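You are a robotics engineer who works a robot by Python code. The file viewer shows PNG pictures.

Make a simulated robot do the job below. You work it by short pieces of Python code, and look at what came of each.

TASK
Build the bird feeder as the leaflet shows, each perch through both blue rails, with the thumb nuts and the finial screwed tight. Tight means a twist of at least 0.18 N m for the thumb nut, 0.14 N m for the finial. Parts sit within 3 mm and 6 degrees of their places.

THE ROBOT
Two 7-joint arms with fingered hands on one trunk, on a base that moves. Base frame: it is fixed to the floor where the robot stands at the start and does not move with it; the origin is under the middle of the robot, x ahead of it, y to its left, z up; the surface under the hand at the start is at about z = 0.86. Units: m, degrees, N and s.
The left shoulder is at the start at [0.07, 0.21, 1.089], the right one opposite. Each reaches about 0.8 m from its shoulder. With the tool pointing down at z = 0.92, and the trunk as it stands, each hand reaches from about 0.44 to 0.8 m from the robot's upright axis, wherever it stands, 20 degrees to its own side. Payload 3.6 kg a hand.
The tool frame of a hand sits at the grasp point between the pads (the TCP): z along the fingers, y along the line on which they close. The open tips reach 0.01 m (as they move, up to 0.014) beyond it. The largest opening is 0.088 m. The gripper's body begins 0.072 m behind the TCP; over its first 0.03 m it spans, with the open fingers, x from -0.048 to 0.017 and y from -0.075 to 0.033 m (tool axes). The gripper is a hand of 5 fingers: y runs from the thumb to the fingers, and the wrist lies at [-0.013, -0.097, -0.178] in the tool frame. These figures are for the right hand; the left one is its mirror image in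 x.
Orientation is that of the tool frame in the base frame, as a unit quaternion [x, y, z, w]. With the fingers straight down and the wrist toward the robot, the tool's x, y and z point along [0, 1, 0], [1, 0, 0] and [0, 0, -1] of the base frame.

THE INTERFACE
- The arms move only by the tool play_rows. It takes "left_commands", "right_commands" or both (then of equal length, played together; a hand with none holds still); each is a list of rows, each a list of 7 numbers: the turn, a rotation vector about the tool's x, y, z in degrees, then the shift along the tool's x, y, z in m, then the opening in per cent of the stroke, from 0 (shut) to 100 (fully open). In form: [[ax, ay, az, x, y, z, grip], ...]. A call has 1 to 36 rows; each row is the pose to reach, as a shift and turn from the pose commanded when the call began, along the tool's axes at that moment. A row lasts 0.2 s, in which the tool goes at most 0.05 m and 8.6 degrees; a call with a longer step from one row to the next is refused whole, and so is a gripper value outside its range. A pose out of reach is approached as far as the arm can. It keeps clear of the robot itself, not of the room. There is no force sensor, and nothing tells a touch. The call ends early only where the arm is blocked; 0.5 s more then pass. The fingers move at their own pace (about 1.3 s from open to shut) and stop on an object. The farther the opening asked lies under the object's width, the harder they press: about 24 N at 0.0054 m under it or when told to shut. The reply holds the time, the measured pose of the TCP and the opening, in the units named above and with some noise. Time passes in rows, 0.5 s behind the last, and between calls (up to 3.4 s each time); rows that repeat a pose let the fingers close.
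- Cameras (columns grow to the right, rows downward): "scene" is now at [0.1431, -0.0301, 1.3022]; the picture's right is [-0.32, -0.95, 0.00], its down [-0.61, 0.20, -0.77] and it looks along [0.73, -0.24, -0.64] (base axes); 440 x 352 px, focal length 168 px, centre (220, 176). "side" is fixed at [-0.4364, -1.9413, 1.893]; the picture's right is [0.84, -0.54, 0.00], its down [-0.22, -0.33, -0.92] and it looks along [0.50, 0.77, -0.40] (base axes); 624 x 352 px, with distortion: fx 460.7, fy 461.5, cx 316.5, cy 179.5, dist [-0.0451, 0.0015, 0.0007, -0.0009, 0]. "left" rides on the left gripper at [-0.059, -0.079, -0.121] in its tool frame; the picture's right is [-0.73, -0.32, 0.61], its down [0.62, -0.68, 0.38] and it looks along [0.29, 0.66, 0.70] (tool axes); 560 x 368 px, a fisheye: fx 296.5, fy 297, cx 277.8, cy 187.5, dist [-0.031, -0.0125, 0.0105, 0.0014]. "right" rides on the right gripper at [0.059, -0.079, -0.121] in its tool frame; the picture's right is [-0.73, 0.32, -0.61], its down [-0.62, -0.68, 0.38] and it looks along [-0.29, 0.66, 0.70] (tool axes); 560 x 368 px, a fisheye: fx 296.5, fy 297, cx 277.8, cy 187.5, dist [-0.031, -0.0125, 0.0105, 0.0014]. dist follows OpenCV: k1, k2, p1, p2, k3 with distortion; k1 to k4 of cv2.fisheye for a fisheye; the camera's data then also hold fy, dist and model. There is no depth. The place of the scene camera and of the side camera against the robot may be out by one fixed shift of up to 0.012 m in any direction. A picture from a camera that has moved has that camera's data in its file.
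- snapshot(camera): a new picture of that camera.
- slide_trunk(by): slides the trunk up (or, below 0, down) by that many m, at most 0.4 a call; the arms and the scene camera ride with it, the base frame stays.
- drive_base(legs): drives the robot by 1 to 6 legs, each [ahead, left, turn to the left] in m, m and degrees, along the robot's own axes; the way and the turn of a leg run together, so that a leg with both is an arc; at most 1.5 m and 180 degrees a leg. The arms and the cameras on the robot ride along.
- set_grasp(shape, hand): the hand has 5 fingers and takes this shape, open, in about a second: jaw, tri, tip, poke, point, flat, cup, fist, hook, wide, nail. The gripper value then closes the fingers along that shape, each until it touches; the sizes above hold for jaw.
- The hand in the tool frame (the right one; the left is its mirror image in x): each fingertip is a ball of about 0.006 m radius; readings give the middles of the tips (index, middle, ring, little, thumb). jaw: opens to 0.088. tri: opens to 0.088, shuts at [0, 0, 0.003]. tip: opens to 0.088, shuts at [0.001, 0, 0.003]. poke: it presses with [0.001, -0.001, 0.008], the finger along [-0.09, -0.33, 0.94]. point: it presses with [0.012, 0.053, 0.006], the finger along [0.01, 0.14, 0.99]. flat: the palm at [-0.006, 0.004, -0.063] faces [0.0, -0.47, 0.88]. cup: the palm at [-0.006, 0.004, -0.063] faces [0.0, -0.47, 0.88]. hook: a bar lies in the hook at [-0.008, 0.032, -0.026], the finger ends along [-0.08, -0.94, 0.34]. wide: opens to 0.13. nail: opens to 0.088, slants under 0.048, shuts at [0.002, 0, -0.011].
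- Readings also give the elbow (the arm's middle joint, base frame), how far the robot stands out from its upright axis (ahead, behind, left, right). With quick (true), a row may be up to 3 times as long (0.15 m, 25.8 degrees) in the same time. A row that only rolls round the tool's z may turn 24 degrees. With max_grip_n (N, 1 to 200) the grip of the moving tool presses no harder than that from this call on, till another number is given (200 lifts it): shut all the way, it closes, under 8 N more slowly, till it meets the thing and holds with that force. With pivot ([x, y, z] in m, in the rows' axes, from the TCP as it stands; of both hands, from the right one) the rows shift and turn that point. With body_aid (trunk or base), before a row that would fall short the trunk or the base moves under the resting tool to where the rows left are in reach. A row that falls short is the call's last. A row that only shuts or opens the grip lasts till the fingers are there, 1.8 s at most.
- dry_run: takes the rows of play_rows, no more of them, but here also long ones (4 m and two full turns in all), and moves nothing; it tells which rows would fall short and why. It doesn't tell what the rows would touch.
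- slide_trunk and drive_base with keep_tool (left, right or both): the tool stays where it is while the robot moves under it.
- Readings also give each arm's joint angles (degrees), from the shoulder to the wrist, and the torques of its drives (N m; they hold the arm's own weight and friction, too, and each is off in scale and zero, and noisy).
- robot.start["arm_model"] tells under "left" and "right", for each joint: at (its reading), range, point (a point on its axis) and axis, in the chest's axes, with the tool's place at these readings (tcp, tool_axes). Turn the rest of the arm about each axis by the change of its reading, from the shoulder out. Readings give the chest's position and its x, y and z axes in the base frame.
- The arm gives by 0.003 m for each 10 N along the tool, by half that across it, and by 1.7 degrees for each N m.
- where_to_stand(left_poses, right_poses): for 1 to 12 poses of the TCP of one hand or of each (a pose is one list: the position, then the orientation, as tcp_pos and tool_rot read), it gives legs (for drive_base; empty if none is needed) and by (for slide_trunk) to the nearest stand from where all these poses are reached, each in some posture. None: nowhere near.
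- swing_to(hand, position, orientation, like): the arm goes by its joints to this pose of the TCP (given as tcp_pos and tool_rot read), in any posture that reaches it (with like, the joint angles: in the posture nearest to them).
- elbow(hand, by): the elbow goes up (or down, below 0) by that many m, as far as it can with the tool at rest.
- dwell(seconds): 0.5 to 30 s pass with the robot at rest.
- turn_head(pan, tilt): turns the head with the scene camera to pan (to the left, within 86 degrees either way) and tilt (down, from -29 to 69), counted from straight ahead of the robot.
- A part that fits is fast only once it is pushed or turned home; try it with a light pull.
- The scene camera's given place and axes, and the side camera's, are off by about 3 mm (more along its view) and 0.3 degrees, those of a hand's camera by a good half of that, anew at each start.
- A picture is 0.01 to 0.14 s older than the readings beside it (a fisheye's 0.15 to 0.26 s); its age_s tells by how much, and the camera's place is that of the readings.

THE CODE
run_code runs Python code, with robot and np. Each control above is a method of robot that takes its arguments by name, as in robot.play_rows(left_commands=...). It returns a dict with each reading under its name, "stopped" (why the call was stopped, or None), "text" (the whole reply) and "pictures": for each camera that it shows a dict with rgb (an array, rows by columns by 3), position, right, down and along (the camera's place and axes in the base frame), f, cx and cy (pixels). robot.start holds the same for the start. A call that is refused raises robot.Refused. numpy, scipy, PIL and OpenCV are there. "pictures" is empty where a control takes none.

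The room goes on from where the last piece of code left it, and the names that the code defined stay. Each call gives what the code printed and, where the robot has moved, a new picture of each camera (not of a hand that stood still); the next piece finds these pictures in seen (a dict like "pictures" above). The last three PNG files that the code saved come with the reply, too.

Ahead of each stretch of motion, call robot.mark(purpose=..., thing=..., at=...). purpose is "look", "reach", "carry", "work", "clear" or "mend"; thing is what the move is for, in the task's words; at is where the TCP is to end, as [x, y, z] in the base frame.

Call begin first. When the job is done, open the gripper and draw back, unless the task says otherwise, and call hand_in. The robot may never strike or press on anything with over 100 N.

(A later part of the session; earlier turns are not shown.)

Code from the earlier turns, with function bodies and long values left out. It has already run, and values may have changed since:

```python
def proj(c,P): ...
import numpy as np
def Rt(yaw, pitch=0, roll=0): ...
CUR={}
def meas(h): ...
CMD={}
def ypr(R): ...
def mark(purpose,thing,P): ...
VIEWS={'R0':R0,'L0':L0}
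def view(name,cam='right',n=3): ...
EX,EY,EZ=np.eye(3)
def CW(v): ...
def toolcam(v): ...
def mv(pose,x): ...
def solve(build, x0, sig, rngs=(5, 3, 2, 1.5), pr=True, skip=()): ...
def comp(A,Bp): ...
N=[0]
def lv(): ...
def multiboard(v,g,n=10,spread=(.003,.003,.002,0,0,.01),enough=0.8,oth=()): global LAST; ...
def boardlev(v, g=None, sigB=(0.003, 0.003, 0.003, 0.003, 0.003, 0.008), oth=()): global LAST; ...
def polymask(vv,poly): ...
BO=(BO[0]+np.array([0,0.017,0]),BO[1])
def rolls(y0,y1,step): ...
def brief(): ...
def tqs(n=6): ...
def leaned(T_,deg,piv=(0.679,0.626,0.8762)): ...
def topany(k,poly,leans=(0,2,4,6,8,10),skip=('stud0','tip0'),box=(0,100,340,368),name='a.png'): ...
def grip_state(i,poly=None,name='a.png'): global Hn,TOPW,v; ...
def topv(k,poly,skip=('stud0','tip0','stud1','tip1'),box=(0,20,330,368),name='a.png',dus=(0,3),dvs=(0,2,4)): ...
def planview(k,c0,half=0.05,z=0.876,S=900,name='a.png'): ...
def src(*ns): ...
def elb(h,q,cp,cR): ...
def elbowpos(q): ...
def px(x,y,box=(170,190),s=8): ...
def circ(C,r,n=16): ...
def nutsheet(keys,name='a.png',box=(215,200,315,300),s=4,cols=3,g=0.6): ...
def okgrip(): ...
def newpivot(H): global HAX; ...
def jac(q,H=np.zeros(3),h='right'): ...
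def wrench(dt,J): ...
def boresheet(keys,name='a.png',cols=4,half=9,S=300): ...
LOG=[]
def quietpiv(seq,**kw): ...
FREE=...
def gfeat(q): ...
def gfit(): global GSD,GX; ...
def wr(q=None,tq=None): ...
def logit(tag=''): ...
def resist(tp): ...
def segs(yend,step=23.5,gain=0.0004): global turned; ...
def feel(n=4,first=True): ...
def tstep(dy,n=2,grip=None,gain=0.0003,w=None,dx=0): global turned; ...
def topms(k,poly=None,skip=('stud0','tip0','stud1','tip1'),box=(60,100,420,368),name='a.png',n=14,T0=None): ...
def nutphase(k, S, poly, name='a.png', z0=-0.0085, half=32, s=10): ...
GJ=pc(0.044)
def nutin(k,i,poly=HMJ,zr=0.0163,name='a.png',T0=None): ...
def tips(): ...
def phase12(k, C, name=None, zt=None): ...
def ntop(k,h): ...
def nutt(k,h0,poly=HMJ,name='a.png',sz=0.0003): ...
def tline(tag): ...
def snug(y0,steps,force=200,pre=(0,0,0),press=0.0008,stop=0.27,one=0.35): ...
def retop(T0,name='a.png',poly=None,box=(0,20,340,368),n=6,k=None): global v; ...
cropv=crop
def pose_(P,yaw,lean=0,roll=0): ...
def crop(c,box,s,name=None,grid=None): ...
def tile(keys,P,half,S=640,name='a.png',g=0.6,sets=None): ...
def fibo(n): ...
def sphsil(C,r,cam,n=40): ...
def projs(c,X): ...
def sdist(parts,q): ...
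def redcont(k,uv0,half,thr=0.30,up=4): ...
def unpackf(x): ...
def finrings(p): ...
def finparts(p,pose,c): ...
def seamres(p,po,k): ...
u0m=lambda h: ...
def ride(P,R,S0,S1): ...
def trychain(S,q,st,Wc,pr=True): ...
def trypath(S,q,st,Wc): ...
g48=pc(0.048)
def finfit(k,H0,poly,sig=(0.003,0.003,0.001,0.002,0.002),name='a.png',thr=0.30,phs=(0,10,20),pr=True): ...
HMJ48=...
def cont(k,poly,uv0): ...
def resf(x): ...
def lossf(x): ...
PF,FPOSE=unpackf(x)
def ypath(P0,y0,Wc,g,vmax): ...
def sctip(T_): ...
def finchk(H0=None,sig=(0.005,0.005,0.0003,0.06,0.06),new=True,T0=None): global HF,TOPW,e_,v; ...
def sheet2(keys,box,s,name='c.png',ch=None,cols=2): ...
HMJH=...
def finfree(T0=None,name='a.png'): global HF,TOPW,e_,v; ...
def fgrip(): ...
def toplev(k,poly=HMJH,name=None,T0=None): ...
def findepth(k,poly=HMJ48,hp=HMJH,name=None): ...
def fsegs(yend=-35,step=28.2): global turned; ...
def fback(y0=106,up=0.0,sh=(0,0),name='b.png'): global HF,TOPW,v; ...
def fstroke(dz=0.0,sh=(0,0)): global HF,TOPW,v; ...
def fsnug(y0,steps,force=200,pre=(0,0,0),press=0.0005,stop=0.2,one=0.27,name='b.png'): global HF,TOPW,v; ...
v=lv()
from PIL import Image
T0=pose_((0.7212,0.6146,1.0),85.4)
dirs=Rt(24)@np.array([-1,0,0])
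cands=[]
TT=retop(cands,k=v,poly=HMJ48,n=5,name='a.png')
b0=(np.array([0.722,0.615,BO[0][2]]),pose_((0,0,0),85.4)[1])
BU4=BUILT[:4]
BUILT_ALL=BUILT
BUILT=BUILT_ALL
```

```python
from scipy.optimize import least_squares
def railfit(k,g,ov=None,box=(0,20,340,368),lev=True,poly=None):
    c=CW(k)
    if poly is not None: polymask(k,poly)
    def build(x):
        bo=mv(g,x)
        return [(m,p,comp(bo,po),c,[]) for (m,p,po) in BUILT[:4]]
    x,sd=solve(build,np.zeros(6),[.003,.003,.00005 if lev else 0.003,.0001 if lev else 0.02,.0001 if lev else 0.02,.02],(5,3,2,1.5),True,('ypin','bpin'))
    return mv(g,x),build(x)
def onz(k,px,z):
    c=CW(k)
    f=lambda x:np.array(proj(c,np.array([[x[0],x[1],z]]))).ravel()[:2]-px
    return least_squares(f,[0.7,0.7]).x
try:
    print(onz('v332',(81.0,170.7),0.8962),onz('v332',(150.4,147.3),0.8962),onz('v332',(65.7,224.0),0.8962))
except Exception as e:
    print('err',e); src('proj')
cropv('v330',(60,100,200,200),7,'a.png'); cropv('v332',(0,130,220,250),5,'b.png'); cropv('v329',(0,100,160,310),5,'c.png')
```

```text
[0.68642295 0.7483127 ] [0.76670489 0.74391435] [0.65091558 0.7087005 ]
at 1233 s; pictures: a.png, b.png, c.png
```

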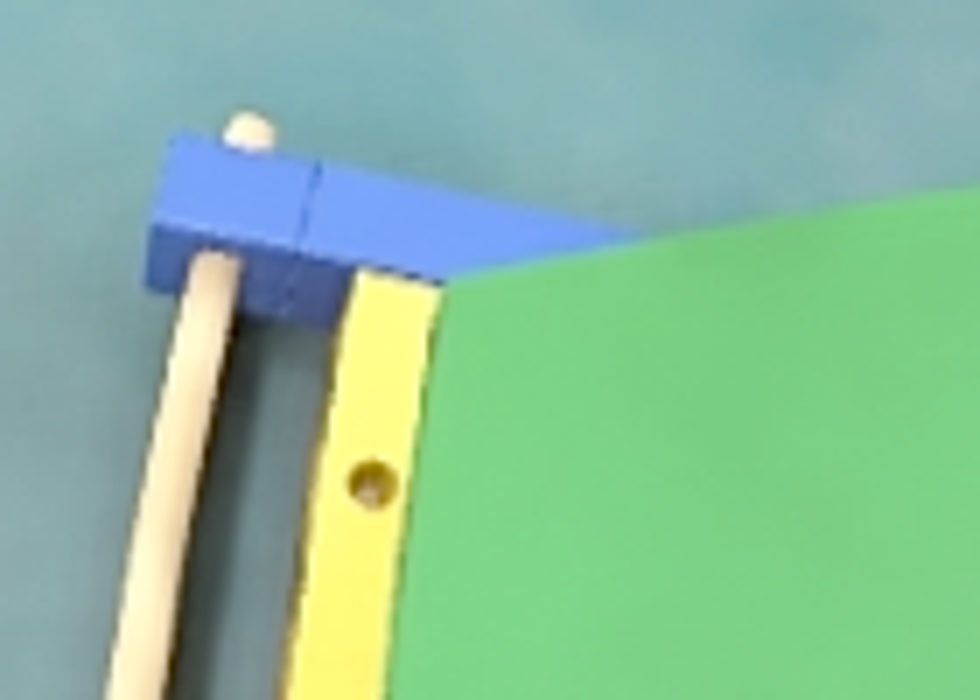

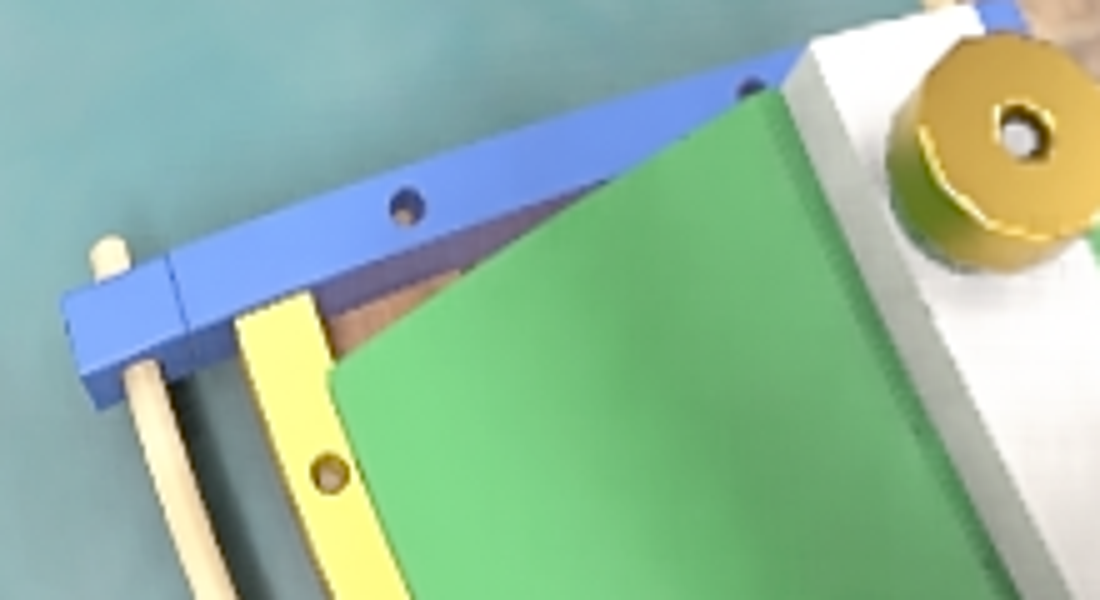

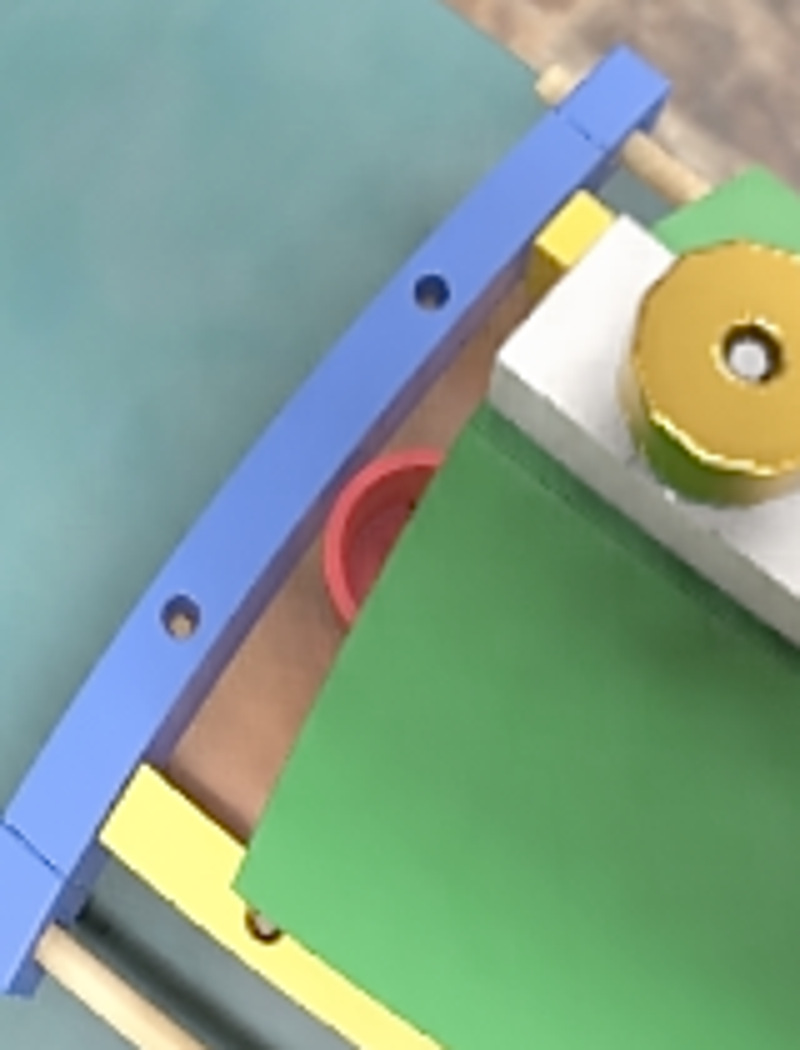

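```python
def bfrom(k,obs,z=0.8962):
    P_=np.array([onz(k,px,z) for px,_ in obs]); Q_=np.array([q for _,q in obs])
    def f(x):
        c,s=np.cos(x[2]),np.sin(x[2]); return (x[:2]+Q_@np.array([[c,s],[-s,c]])-P_).ravel()
    r=least_squares(f,[0.72,0.61,1.49]); print(k,np.round(r.x[:2],4),'yaw %.1f'%np.degrees(r.x[2]),'res',np.round(r.fun*1000,1)); return r.x
cp=lambda x,y,box,s:((x+0.5)/s-0.5+box[0],(y+0.5)/s-0.5+box[1])
bfrom('v332',[(cp(407,206,(0,130),5),(0.142,0.04)),(cp(752,92,(0,130),5),(0.142,-0.04)),(cp(330,472,(0,130),5),(0.1,0.072))])
bfrom('v329',[(cp(181,615,(0,100),5),(0.142,0.04)),(cp(432,291,(0,100),5),(0.142,-0.04)),(cp(266,922,(0,100),5),(0.1,0.072))])
print(onz('v330',cp(373,483,(60,100),7),0.8962),onz('v332',cp(330,472,(0,130),5),0.8962),onz('v329',cp(266,922,(0,100),5),0.8962))
print(tips(),wr()[0])
```

```text
v332 [0.7164 0.6041] yaw 86.2 res [-0.4  0.3 -0.1 -0.2  0.4 -0. ]
v329 [0.7225 0.614 ] yaw 86.0 res [-0.3  0.1 -0.4 -0.2  0.7  0.2]
[0.65621964 0.71893709] [0.6508275  0.70874184] [0.65696909 0.71863606]
[[  5.6  27.5   3. ]
 [ -9.7  27.5   2.9]
 [-23.3  28.8  -0.6]
 [-35.9  30.1  -9.9]
 [  0.2 -29.    3.4]] [-0.04683388 -0.43732993 -1.20200171  0.04517282]
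at 1233 s; pictures: none, as the robot has not moved
```

```python
tgt=np.array([0.7146,0.6050,1.0393])
mark('mend','finial',tgt)
d=tgt-CMD['right'][0]; print(d)
ydir=Rt(24)[:,1]
seq=[(24,g48,-ydir*0.002),(24,g48,-ydir*0.002+ (d+ydir*0.002)*0.3),(30,g48,-ydir*0.002+(d+ydir*0.002)*0.65),(42,g48,d),(54,g48,d),(54,g48,d),(54,g48,d)]
quietpiv(seq); tline('free')
N[0]+=1; v=lv(); view(v,'right',8)
TT2=retop([TT,pose_((0.7150,0.6052,1.0),85.5)],k=v,poly=HMJH,n=4,name='a.png')
```

```text
[-0.00609017 -0.00979353  0.00001104]
Traceback (most recent call last):
  File "code629", line 6, in <module>
    quietpiv(seq); tline('free')
    ~~~~~~~~^^^^^
  File "code552", line 5, in quietpiv
    with contextlib.redirect_stdout(f): r=pivseq(seq,HAX,**kw)
                                          ~~~~~~^^^^^^^^^^^^^^
  File "code490", line 5, in pivseq
    r=note(robot.play_rows(**{h+'_commands':rows},pivot=[float(x) for x in H],**kw))
           ~~~~~~~~~~~~~~~^^^^^^^^^^^^^^^^^^^^^^^^^^^^^^^^^^^^^^^^^^^^^^^^^^^^^^^^^
Refused: row 4 steps farther than a row can; nothing moved
at 1233 s; pictures: scene, side
```

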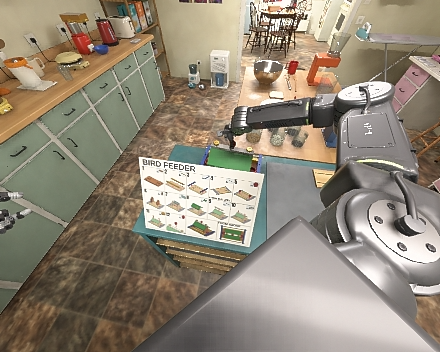

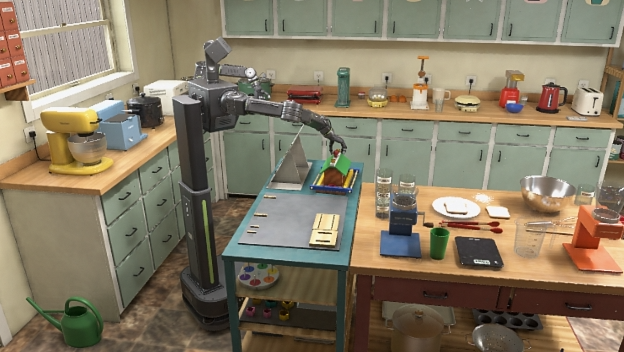

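```python
a=-ydir*0.002
seq=[(24,g48,a),(24,g48,a+(d-a)*0.3),(30,g48,a+(d-a)*0.65),(38,g48,d),(46,g48,d),(54,g48,d),(54,g48,d),(54,g48,d)]
quietpiv(seq); tline('free')
N[0]+=1; v=lv(); view(v,'right',8)
TT2=retop([TT,pose_((0.7150,0.6052,1.0),85.5)],k=v,poly=HMJH,n=4,name='a.png')
```

```text
free yaw 54.0 (53.8) open 47.0 tq7 0.08 F [0.2 1.1 1.4] tw -0.04 x [  4.1  -9.6 -22.1   0. ] y [ 30.2  30.   30.4 -30.9] z [2.9 3.1 0.3 3.1]
v333 good 0.89 [0.7154 0.603  1.0021] yaw 86.3 lean 0.0 roll 0.8 stud0 [0.71   0.5277 1.0248] stud1 [0.7205 0.678  1.027 ]
at 1235 s; pictures: scene, right, side, a.png
```

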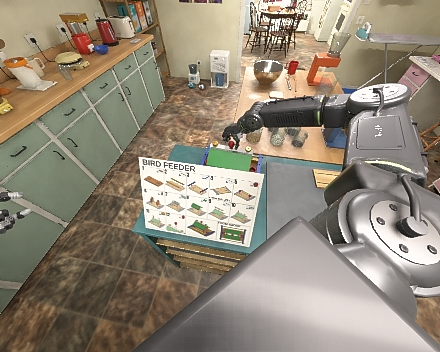

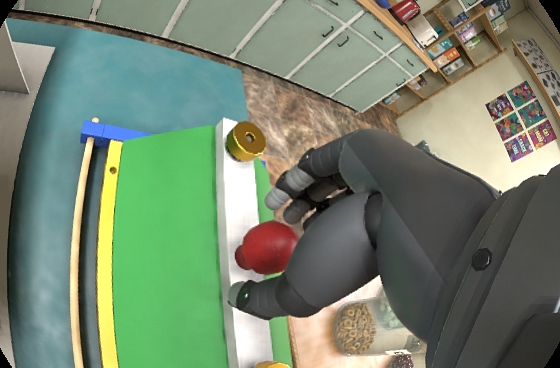

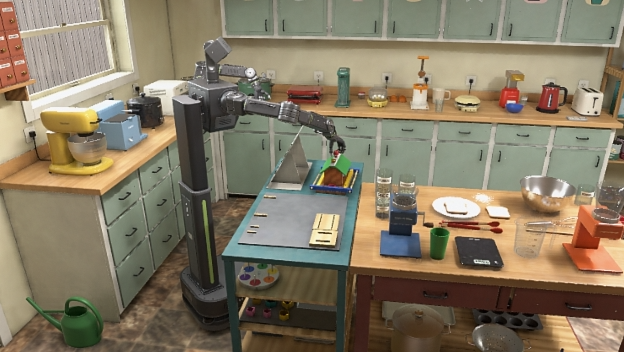

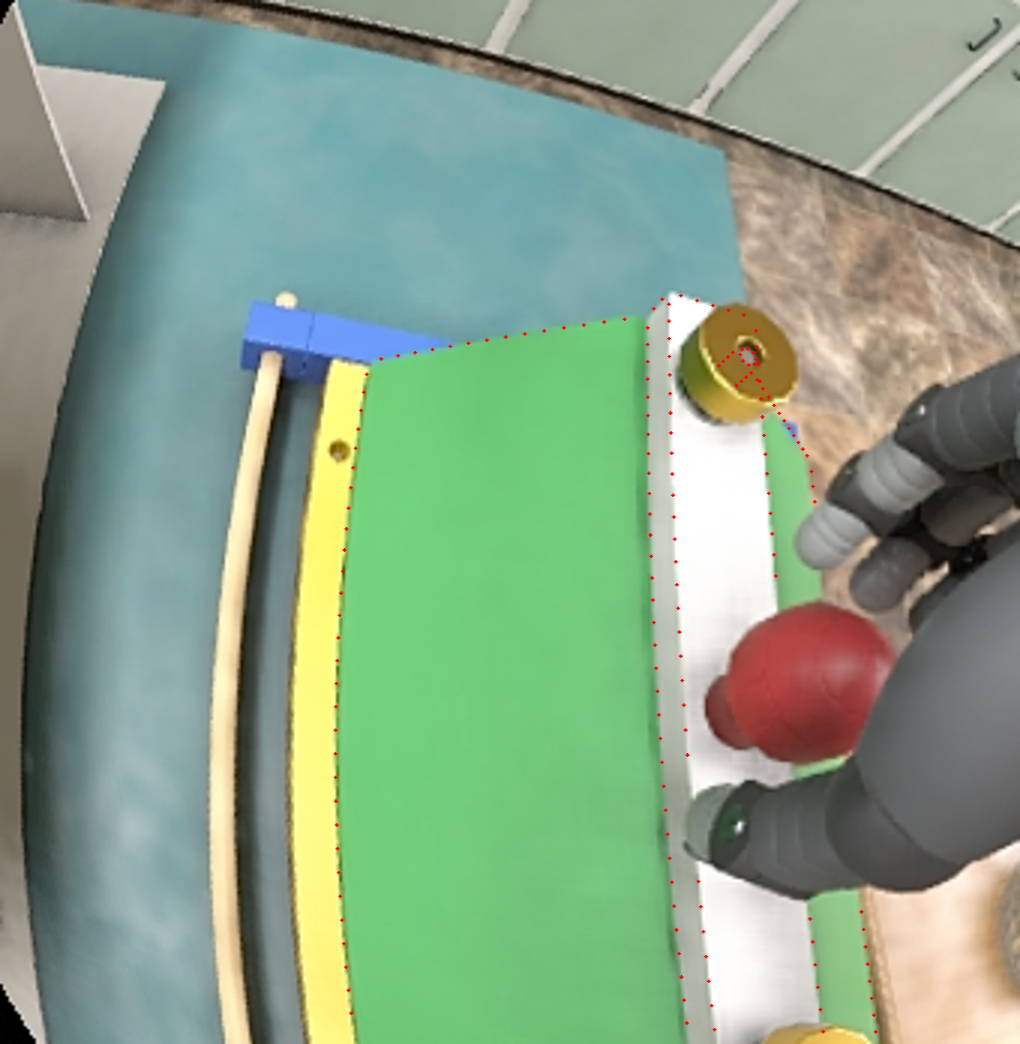

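```python
TT0=retop([pose_((0.7212,0.6146,1.0),85.5)],k='v330',poly=HMJH,n=5,name=None)
HF,TOPW=findepth('v333',name=None)
findepth('v330',name=None)
A_=VIEWS['v330']['rgb'].astype(float); B_=VIEWS['v333']['rgb'].astype(float)
an=np.stack([A_.mean(2),B_.mean(2),B_.mean(2)],2).astype(np.uint8)
Image.fromarray(an).crop((60,100,330,368)).resize((1080,1072),Image.BICUBIC).save('a.png')
def two(k1,k2,box,s,name,g=0.6):
    ims=[Image.fromarray((255*(VIEWS[k]['rgb']/255.)**g).astype(np.uint8)).crop(box) for k in (k1,k2)]
    W_=Image.new('RGB',(ims[0].width*2*s,ims[0].height*s))
    for i,im in enumerate(ims): W_.paste(im.resize((im.width*s,im.height*s),Image.BICUBIC),(i*im.width*s,0))
    W_.save(name)
two('v330','v333',(225,210,305,285),8,'b.png')
print(toolcam('v330')[0],toolcam('v333')[0])
```

```text
v330 good 0.91 [0.721  0.6129 1.0008] yaw 86.2 lean -0.3 roll 1.1 stud0 [0.7155 0.5375 1.0231] stud1 [0.7264 0.6878 1.026 ]
v333 top [0.7145 0.597  1.0139] yaw 86.0 good 0.82
    base from tip [  2.81   7.58 -26.04] in tool [-3.3  0.1 27.8] phase 8
v330 top [0.7212 0.6146 1.0007] yaw 85.6 good 0.87
    base from tip [  0.12  -0.08 -11.93] in tool [-1.4 -0.9 26.2] phase 22
[0.72082569 0.6160083  1.03758159] [0.71475204 0.60649088 1.03824481]
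at 1235 s; pictures: a.png, b.png
```

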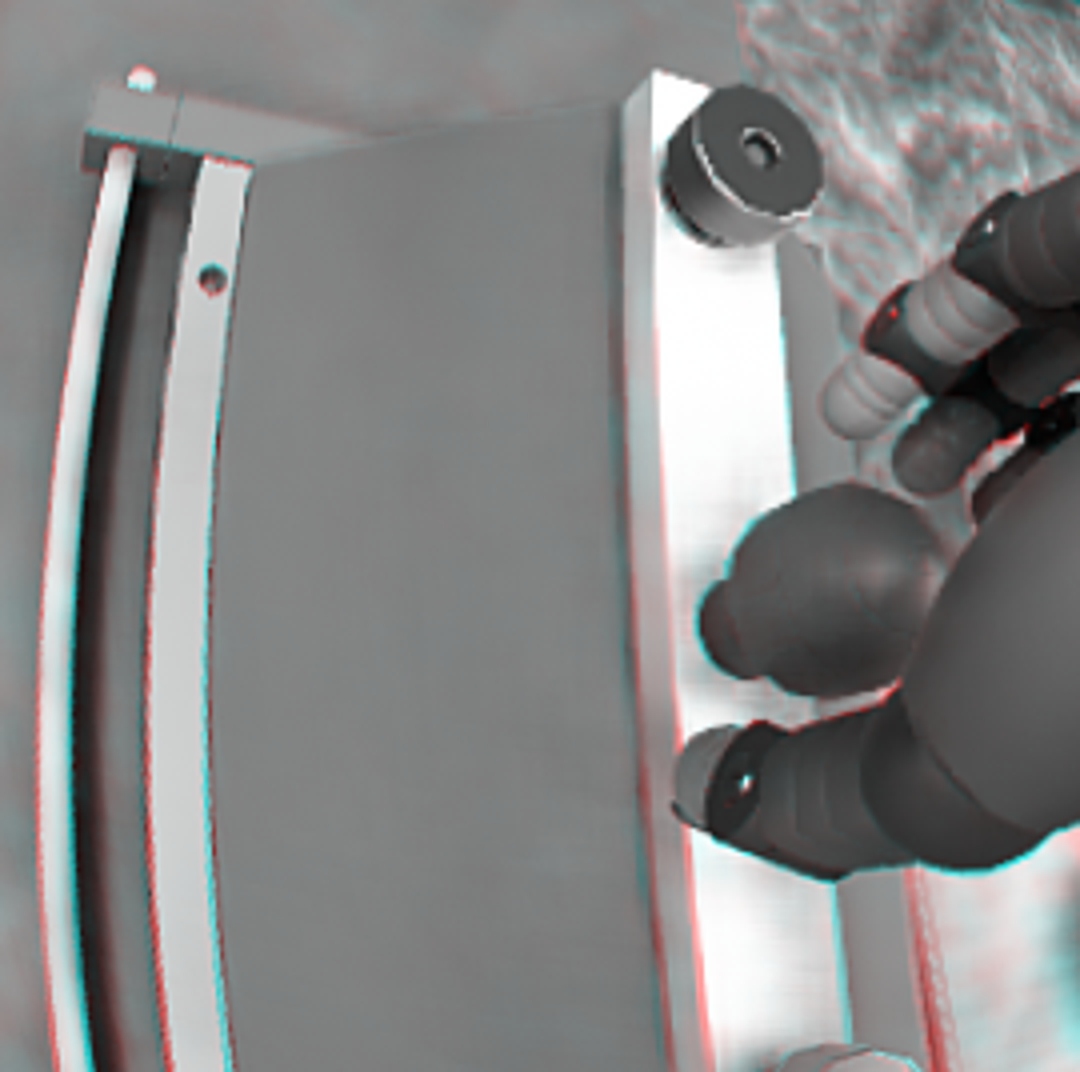

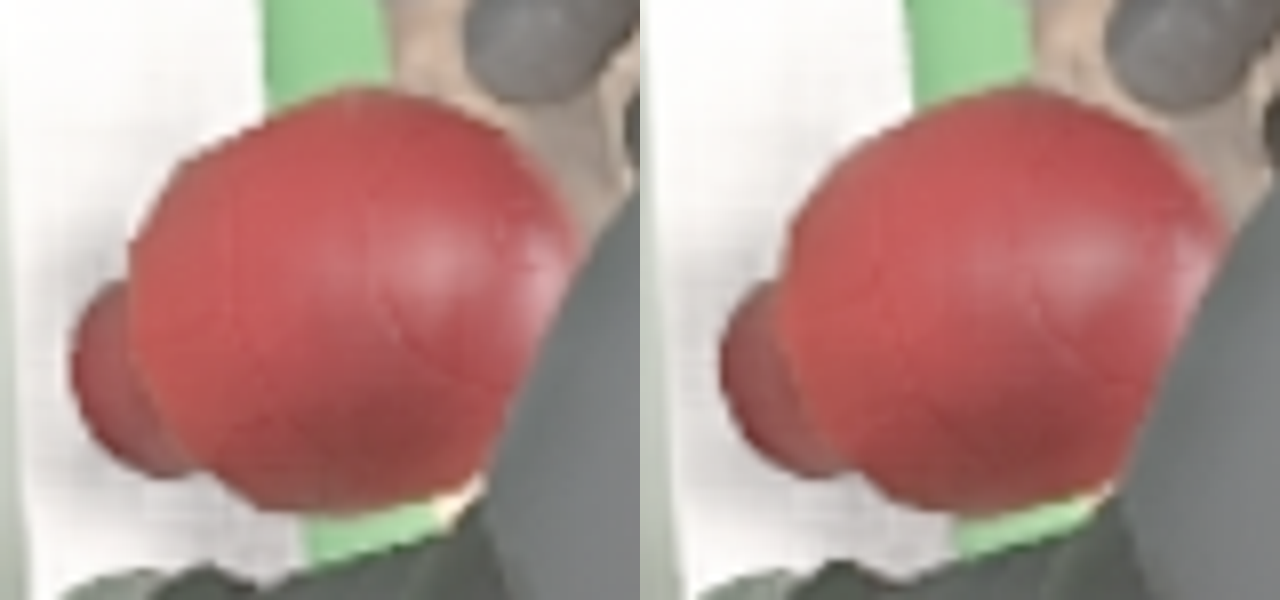

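```python
TOPG=pose_((0.7152,0.6050,1.0),86.0)
HF,TOPW=findepth('v333',name=None)
print(len(LOG))
for i,l in enumerate(LOG):
    tp=l['tp']; w=l.get('w')
    if w is None: w=wr(l['q'],l['tq'])[0]
    if abs(tp[4,1])<20 and (l['tag'] in ('closed','twist') or w[3]>0.1): print(i,str(l['tag'])[:6],'F',np.round(w[:3],1),'tw %.2f'%w[3],'th',tp[4],'ix',tp[0,:2],'mi',tp[1,:2])
```

```text
v333 top [0.7156 0.6041 1.002 ] yaw 86.0 good 0.95
    base from tip [  0.08   0.13 -11.52] in tool [-2.1 -1.2 25.2] phase 8
87
Traceback (most recent call last):
  File "code632", line 7, in <module>
    if abs(tp[4,1])<20 and (l['tag'] in ('closed','twist') or w[3]>0.1): print(i,str(l['tag'])[:6],'F',np.round(w[:3],1),'tw %.2f'%w[3],'th',tp[4],'ix',tp[0,:2],'mi',tp[1,:2])
           ~~^^^^^
IndexError: index 4 is out of bounds for axis 0 with size 3
at 1235 s; pictures: none, as the robot has not moved
```

```python
for i,l in enumerate(LOG):
    tp=np.array(l['tp']); w=l.get('w')
    if tp.shape!=(5,3): continue
    if w is None: w=wr(l['q'],l['tq'])[0]
    if abs(tp[4,1])<20 and (l['tag'] in ('closed','twist') or w[3]>0.1): print(i,str(l['tag'])[:6],'F',np.round(w[:3],1),'tw %.2f'%w[3],'th',tp[4],'ix',tp[0,:2],'mi',tp[1,:2])
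print(wr()[1])
import time
r0=[]
for i in range(12):
    r=robot.snapshot(camera='side'); r0.append(r.get('right_joint torques'))
print(r['text'][:600]); print(list(r.keys())); print(np.array(r0).std(0) if r0[0] is not None else None)
```

```text
35 closed F [0.2 2.5 0.8] tw 0.01 th [  0.2 -15.1   1.7] ix [ 4.8 15.6] mi [-10.1  13.9]
36 twist F [-1.1  1.4  2.3] tw 0.07 th [ -4.2 -15.4   2.2] ix [ 5.1 13.9] mi [-8.6 14.7]
37 twist F [-1.7  0.5  2.6] tw 0.17 th [ -4.2 -15.4   2.2] ix [ 5.1 13.9] mi [-8.6 14.7]
39 closed F [0.2 2.8 1.6] tw 0.03 th [  0.3 -15.6   2.4] ix [ 6.1 15.1] mi [-8.7 14.1]
40 twist F [-0.9  1.5  0.4] tw 0.12 th [ -4.2 -14.5   2.4] ix [ 4.8 14.4] mi [-9.4 14.6]
41 twist F [-0.5  1.5  0.2] tw 0.20 th [ -5.2 -15.    2.4] ix [ 6.4 13.5] mi [-9.4 14.6]
42 twist F [-0.8  1.1  1.3] tw 0.24 th [ -3.5 -15.    1.7] ix [ 6.4 13.5] mi [-9.4 14.6]
43 twist F [0.1 2.1 0.6] tw 0.42 th [ -1.3 -16.2   2.2] ix [ 2.  14.5] mi [-9.4 12.6]
45 closed F [-1.   0.3  0.4] tw -0.02 th [  1.3 -15.    1.9] ix [ 5.  15.6] mi [-10.2  14.9]
46 twist F [-2.8 -2.  -2.2] tw 0.14 th [ -3.5 -13.4   2.6] ix [ 6.  12.9] mi [-9.7 16.1]
47 twist F [-2.4 -1.4 -0.4] tw 0.18 th [ -2.7 -13.    0.3] ix [ 6.6 12.9] mi [-9.7 16.1]
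48 twist F [-2.6  1.9  1.2] tw 0.26 th [ -0.6 -14.6   2.5] ix [ 6.6 12.9] mi [-9.7 16.1]
49 twist F [-1.6 -0.4 -2.6] tw 0.20 th [ -0.6 -14.6   2.5] ix [ 6.6 12.9] mi [-9.1 16.3]
50 twist F [-2.4 -0.7 -1.4] tw 0.27 th [ -1.6 -13.7   2.6] ix [ 8.  12.5] mi [-7.1 17.1]
51 twist F [-2.6 -0.  -1. ] tw 0.29 th [ -2.1 -14.9   1.9] ix [ 5.2 11.9] mi [-8.4 15.8]
65 3.42 F [ 0.3 -1.5  0. ] tw 0.11 th [ -0.1 -17.6   2. ] ix [ 4.9 16. ] mi [-9.7 16.2]
67 closed F [0.  0.5 0.6] tw 0.03 th [ -0.3 -18.4   1.3] ix [ 5.3 16.2] mi [-8.4 17.8]
73 closed F [-0.4  0.5  1. ] tw 0.08 th [ -0.4 -18.5   1.6] ix [ 5.7 17.2] mi [-10.9  16.8]
75 4.04 F [-0.2  0.8  1.8] tw 0.11 th [ -1.5 -18.6   2.9] ix [ 5.  15.4] mi [-8.5 16.1]
77 closed F [1.  0.6 0.5] tw -0.02 th [ -0.2 -18.6   2.1] ix [ 5.7 16.8] mi [-8.9 17.3]
81 closed F [-0.5  0.1 -1.4] tw -0.01 th [  0.1 -17.1   1.5] ix [ 6.6 15.1] mi [-10.2  17.1]
82 twist F [-2.5 -1.  -1.2] tw 0.13 th [ -3.3 -16.7   1.7] ix [ 5.9 13.8] mi [-8.9 17.2]
83 twist F [-1.7  1.3  2.5] tw 0.20 th [ -3.3 -16.7   1.7] ix [ 6.4 13.9] mi [-8.9 17.2]
84 twist F [-1.7 -3.3  0.4] tw 0.11 th [ 9.2  2.6 -3.6] ix [4.9 6.4] mi [-9.   8.6]
[0.32884676 0.72206056 0.95001994 0.04762397]
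taken
['stopped', 'text', 'taken', 'pictures']
None
at 1235 s; pictures: none, as the robot has not moved
```

```python
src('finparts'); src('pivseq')
HF=finfit('v333',HF,HMJ48,sig=(0.002,0.002,0.0003,0.005,0.005),name='a.png')
```

```text
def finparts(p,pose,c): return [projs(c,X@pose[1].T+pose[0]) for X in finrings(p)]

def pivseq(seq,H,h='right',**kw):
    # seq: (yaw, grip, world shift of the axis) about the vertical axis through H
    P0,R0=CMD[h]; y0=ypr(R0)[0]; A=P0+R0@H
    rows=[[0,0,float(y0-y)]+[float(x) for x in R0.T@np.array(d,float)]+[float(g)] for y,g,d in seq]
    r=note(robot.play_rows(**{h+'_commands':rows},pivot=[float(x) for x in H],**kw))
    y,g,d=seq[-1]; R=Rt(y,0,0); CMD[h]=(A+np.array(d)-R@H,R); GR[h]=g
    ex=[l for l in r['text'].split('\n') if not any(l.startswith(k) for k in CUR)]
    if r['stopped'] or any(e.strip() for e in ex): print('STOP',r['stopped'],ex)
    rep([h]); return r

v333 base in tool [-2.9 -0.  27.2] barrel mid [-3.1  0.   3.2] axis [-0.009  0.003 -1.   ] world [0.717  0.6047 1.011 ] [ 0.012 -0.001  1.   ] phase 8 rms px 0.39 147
at 1235 s; pictures: a.png
```

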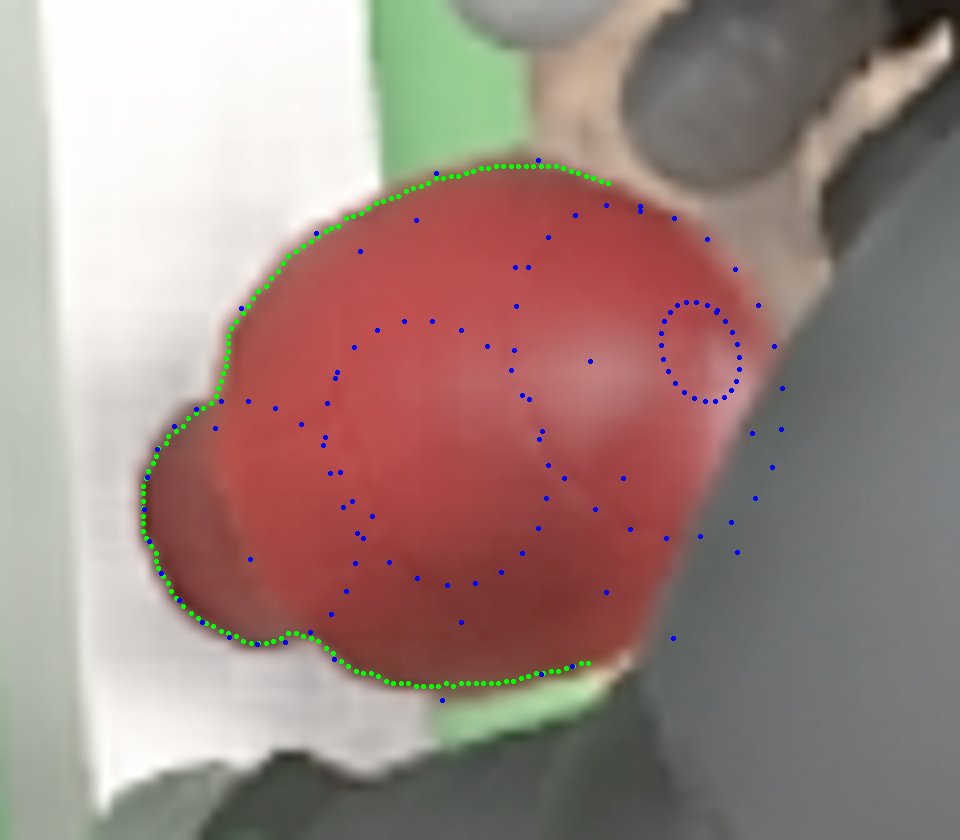

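```python
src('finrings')
for X_ in finrings(PF): print(len(X_), np.round(np.degrees(np.arctan2(X_[:3,1],X_[:3,0])),1), np.round(np.hypot(X_[:3,0],X_[:3,1])*1000,1), np.round(X_[[0,-1],2]*1000,1))
```

```text
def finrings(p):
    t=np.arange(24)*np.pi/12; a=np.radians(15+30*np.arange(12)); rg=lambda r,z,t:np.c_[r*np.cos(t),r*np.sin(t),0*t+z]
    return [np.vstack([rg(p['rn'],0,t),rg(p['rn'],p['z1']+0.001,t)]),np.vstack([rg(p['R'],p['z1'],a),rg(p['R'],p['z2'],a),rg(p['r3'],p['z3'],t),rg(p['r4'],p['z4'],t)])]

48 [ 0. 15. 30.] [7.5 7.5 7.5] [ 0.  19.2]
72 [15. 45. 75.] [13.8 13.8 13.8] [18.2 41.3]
at 1235 s; pictures: none, as the robot has not moved
```

```python
def fsnug(y0,steps,force=200,pre=(0,0,0),press=0.001,stop=0.19,one=0.25,name='b.png'):
    global v,HF,TOPW
    pre=np.array(pre,float); Z=np.zeros(3); ya=ypr(CMD['right'][1])[0]
    b=rolls(ya,y0,8) if abs(ya-y0)>1.5 else [y0]
    quietpiv([(y,GJ,pre*(i+1)/len(b)) for i,y in enumerate(b)]+[(y0,GJ,pre),(y0,0,pre)],max_grip_n=force); tp,w=tline('closed'); y=y0; ws=[0,0]; fx=[0]
    for i,s in enumerate(steps):
        if tp[4,1]>-15.0 or tp[4,0]>2.0 or tp[4,2]<-0.3 or min(tp[0,1],tp[1,1])<12.5 or tp[4,0]<-8.5: print('  slide'); break
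        if i==0 and tp[0,1]-tp[1,1]<-1.6: print('  off centre'); break
        if i>=2 and (tp[4,0]>-2.5 or abs(np.mean(fx[-2:]))>1.5 or tp[0,1]-tp[1,1]<-2.5): print('  enough'); break
        if np.mean(ws[-2:])>stop or ws[-1]>one: print('  tight'); break
        d=-EZ*(press if i==0 else 0)
        quietpiv([(y-s/2,0,d/2),(y-s,0,d)] if s>8 else [(y-s,0,d)]); y-=s; tp,w=tline('twist'); ws.append(w[3]); fx.append(w[0])
    quietpiv([(y,GJ,Z),(y,GJ,EZ*press*(y!=y0)),(y,GJ,EZ*press*(y!=y0))]); tline('open'); FREE.append((CUR['right_joint angles'],CUR['right_joint torques']))
    N[0]+=1; v=lv(); view(v,'right',6); HF,TOPW=findepth(v,name=name)
pre=Rt(54)@np.array([-0.003,-0.001,0])
mark('work','finial',CMD['right'][0]+pre)
fsnug(41,[16,7,6],pre=pre)
```

```text
closed yaw 41.0 (40.8) open 18.7 tq7 0.15 F [-0.4  2.5  1.1] tw 0.02 x [  5.2 -10.  -22.6   1.1] y [ 16.8  14.3   9.8 -17.1] z [4.2 3.6 0.6 2.3]
twist yaw 25.0 (25.2) open 15.4 tq7 0.17 F [0.3 2.4 1.9] tw 0.06 x [  8.2 -10.  -23.   -4.2] y [ 14.7  14.3   9.3 -15.7] z [4.  3.6 1.2 2. ]
twist yaw 18.0 (18.3) open 14.5 tq7 0.23 F [0.6 0.6 3.1] tw 0.13 x [  3.5 -10.  -23.   -5.1] y [ 16.2  14.3   9.3 -16.2] z [4.2 3.6 1.2 2.1]
twist yaw 12.0 (12.4) open 14.4 tq7 0.35 F [ 1.6  0.6 -0.2] tw 0.22 x [  4.1 -10.3 -23.   -3.2] y [ 16.5  13.7   9.3 -15.6] z [4.4 2.7 1.2 3.1]
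open yaw 12.0 (11.8) open 43.9 tq7 0.15 F [0.2 0.  0.1] tw 0.00 x [  4.9  -9.6 -22.8   0. ] y [ 28.   28.2  27.8 -29.8] z [2.6 3.7 0.8 2.1]
v334 top [0.715  0.6048 1.0013] yaw 84.9 good 0.94
    base from tip [  0.05   0.03 -11.8 ] in tool [ 0.2 -0.7 26.2] phase 27
at 1242 s; pictures: scene, right, side, b.png
```

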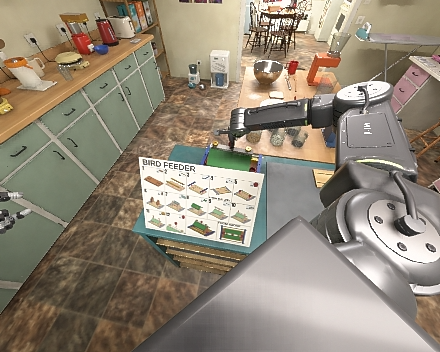

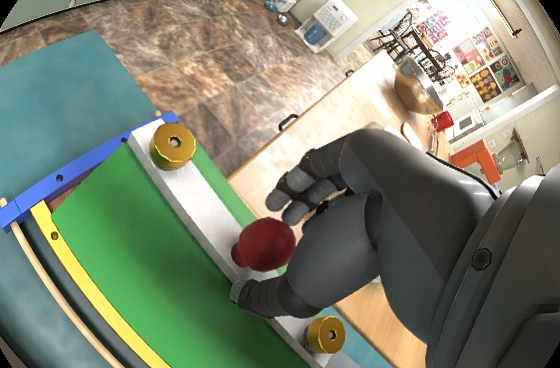

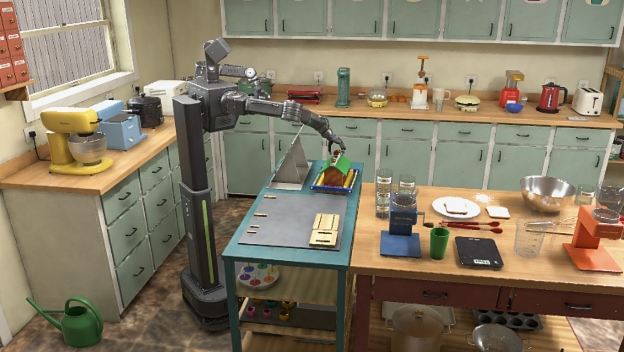

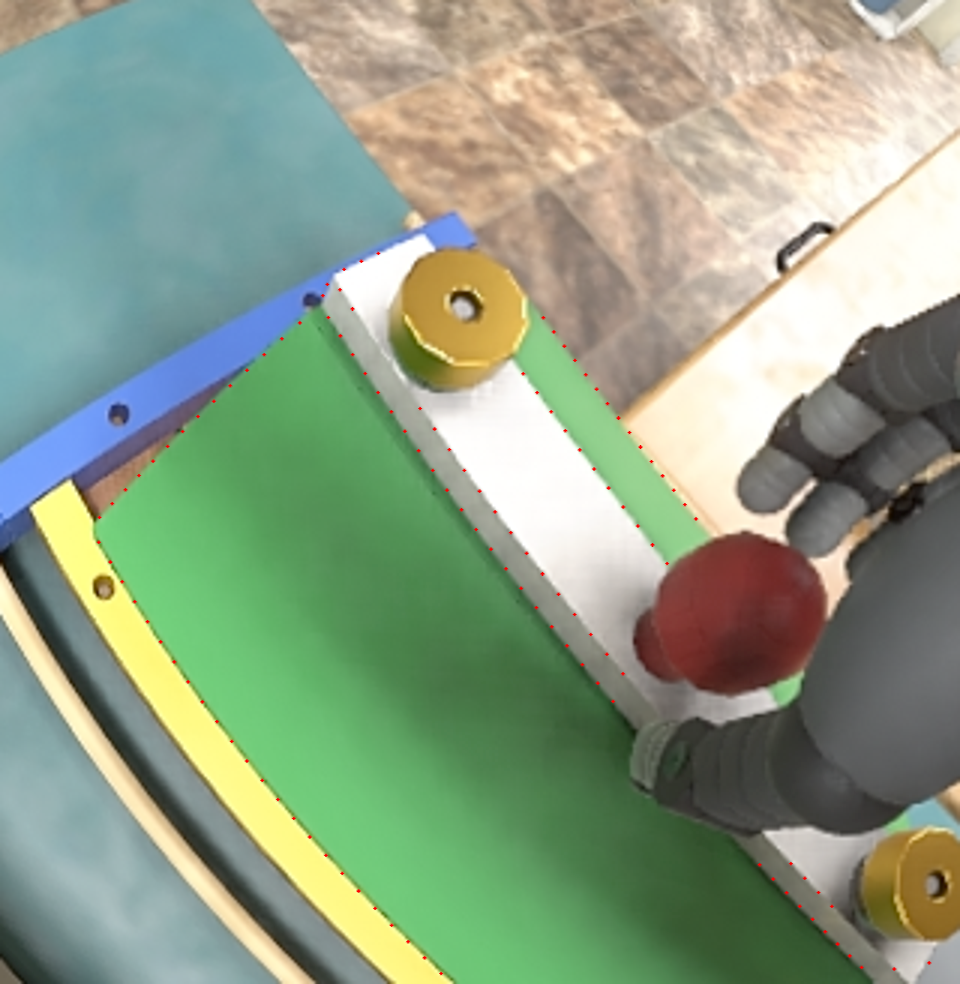

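```python
fsnug(30,[16,7,6,5],pre=(0,0,0),stop=0.21,one=0.28)
```

```text
closed yaw 30.0 (29.5) open 17.0 tq7 0.22 F [ 1.4  2.  -0.4] tw 0.02 x [  6.7  -8.6 -22.5   1.6] y [ 16.9  14.    9.5 -16.6] z [ 3.5  3.2 -0.2  1.9]
twist yaw 14.0 (14.0) open 15.7 tq7 0.19 F [-0.1  0.6 -1.2] tw 0.07 x [  8.3 -10.4 -22.5  -3.7] y [ 15.8  15.    9.5 -15.4] z [ 2.7  3.3 -0.2  2.3]
twist yaw 7.0 (7.2) open 15.8 tq7 0.37 F [1.4 2.2 1.5] tw 0.24 x [  4.5  -9.3 -22.5  -5.2] y [ 15.7  13.7   9.5 -16.1] z [ 3.6  3.1 -0.2  2.1]
twist yaw 1.0 (0.7) open 12.9 tq7 0.28 F [ 2.1  1.8 -0.4] tw 0.08 x [  2.8  -9.2 -22.5   8.6] y [5.7 3.5 9.5 2.1] z [-0.1 -1.3 -0.2 -4.2]
  slide
open yaw 1.0 (0.9) open 44.1 tq7 0.05 F [-0.1  0.3 -0.7] tw -0.10 x [  5.8  -8.8 -25.1   0. ] y [ 27.1  27.8  28.3 -29.7] z [ 3.4  2.5 -0.2  2.5]
v335 top [0.7126 0.6035 1.0097] yaw 85.3 good 0.68
    base from tip [ -0.03   2.74 -16.96] in tool [ 1.8 -4.8 21.6] phase 20
at 1249 s; pictures: scene, right, side, b.png
```

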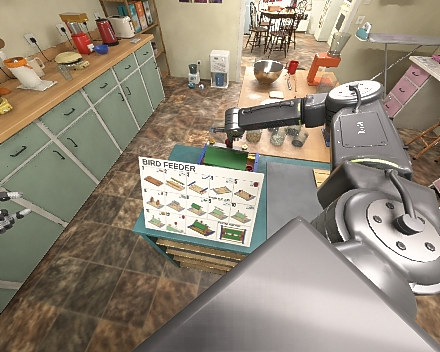

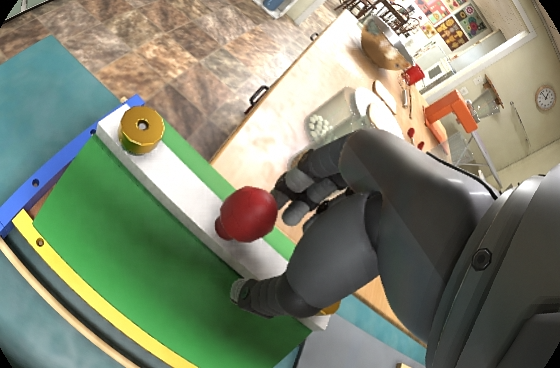

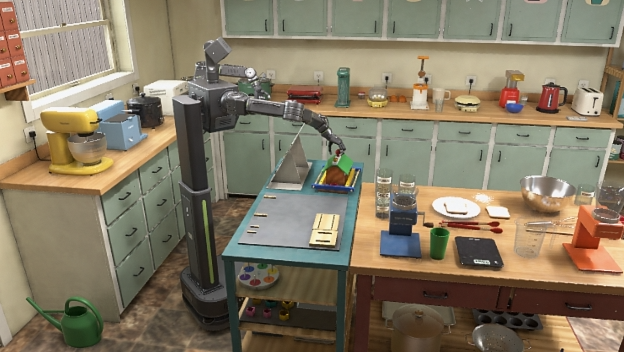

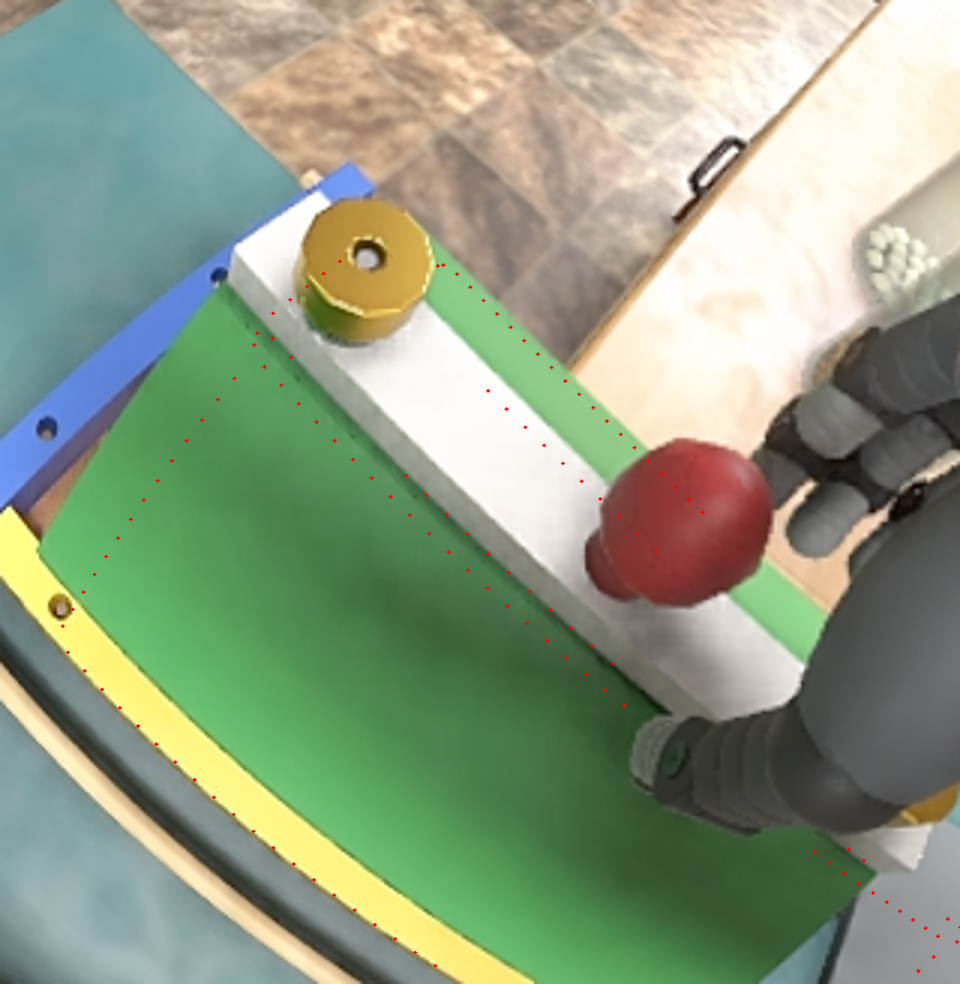

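```python
N[0]+=1; v=lv(); view(v,'right',8)
HMX2=[(560,100),(560,368),(250,368),(222,300),(228,276),(262,276),(285,268),(270,222),(215,245),(212,215),(245,180),(285,170),(345,125),(400,125)]
c0=pose_((0.7150,0.6048,1.001),85.3)
TT=retop([(c0[0]+np.array(d),c0[1]) for d in ([0,0.015,0],[0.003,0.02,0.003],[0.005,0.012,0.003],[0,0.01,0.002])],k=v,poly=HMX2,n=5,name='a.png')
cropv(v,(0,85,170,260),6,'b.png')
view('sd336','side',8); cropv('sd336',(295,120,385,205),11,'c.png')
```

```text
v336 good 0.85 [0.7243 0.6212 1.0004] yaw 85.5 lean -0.3 roll 0.9 stud0 [0.7178 0.5459 1.023 ] stud1 [0.7306 0.6961 1.0254]
at 1249 s; pictures: a.png, b.png, c.png
```

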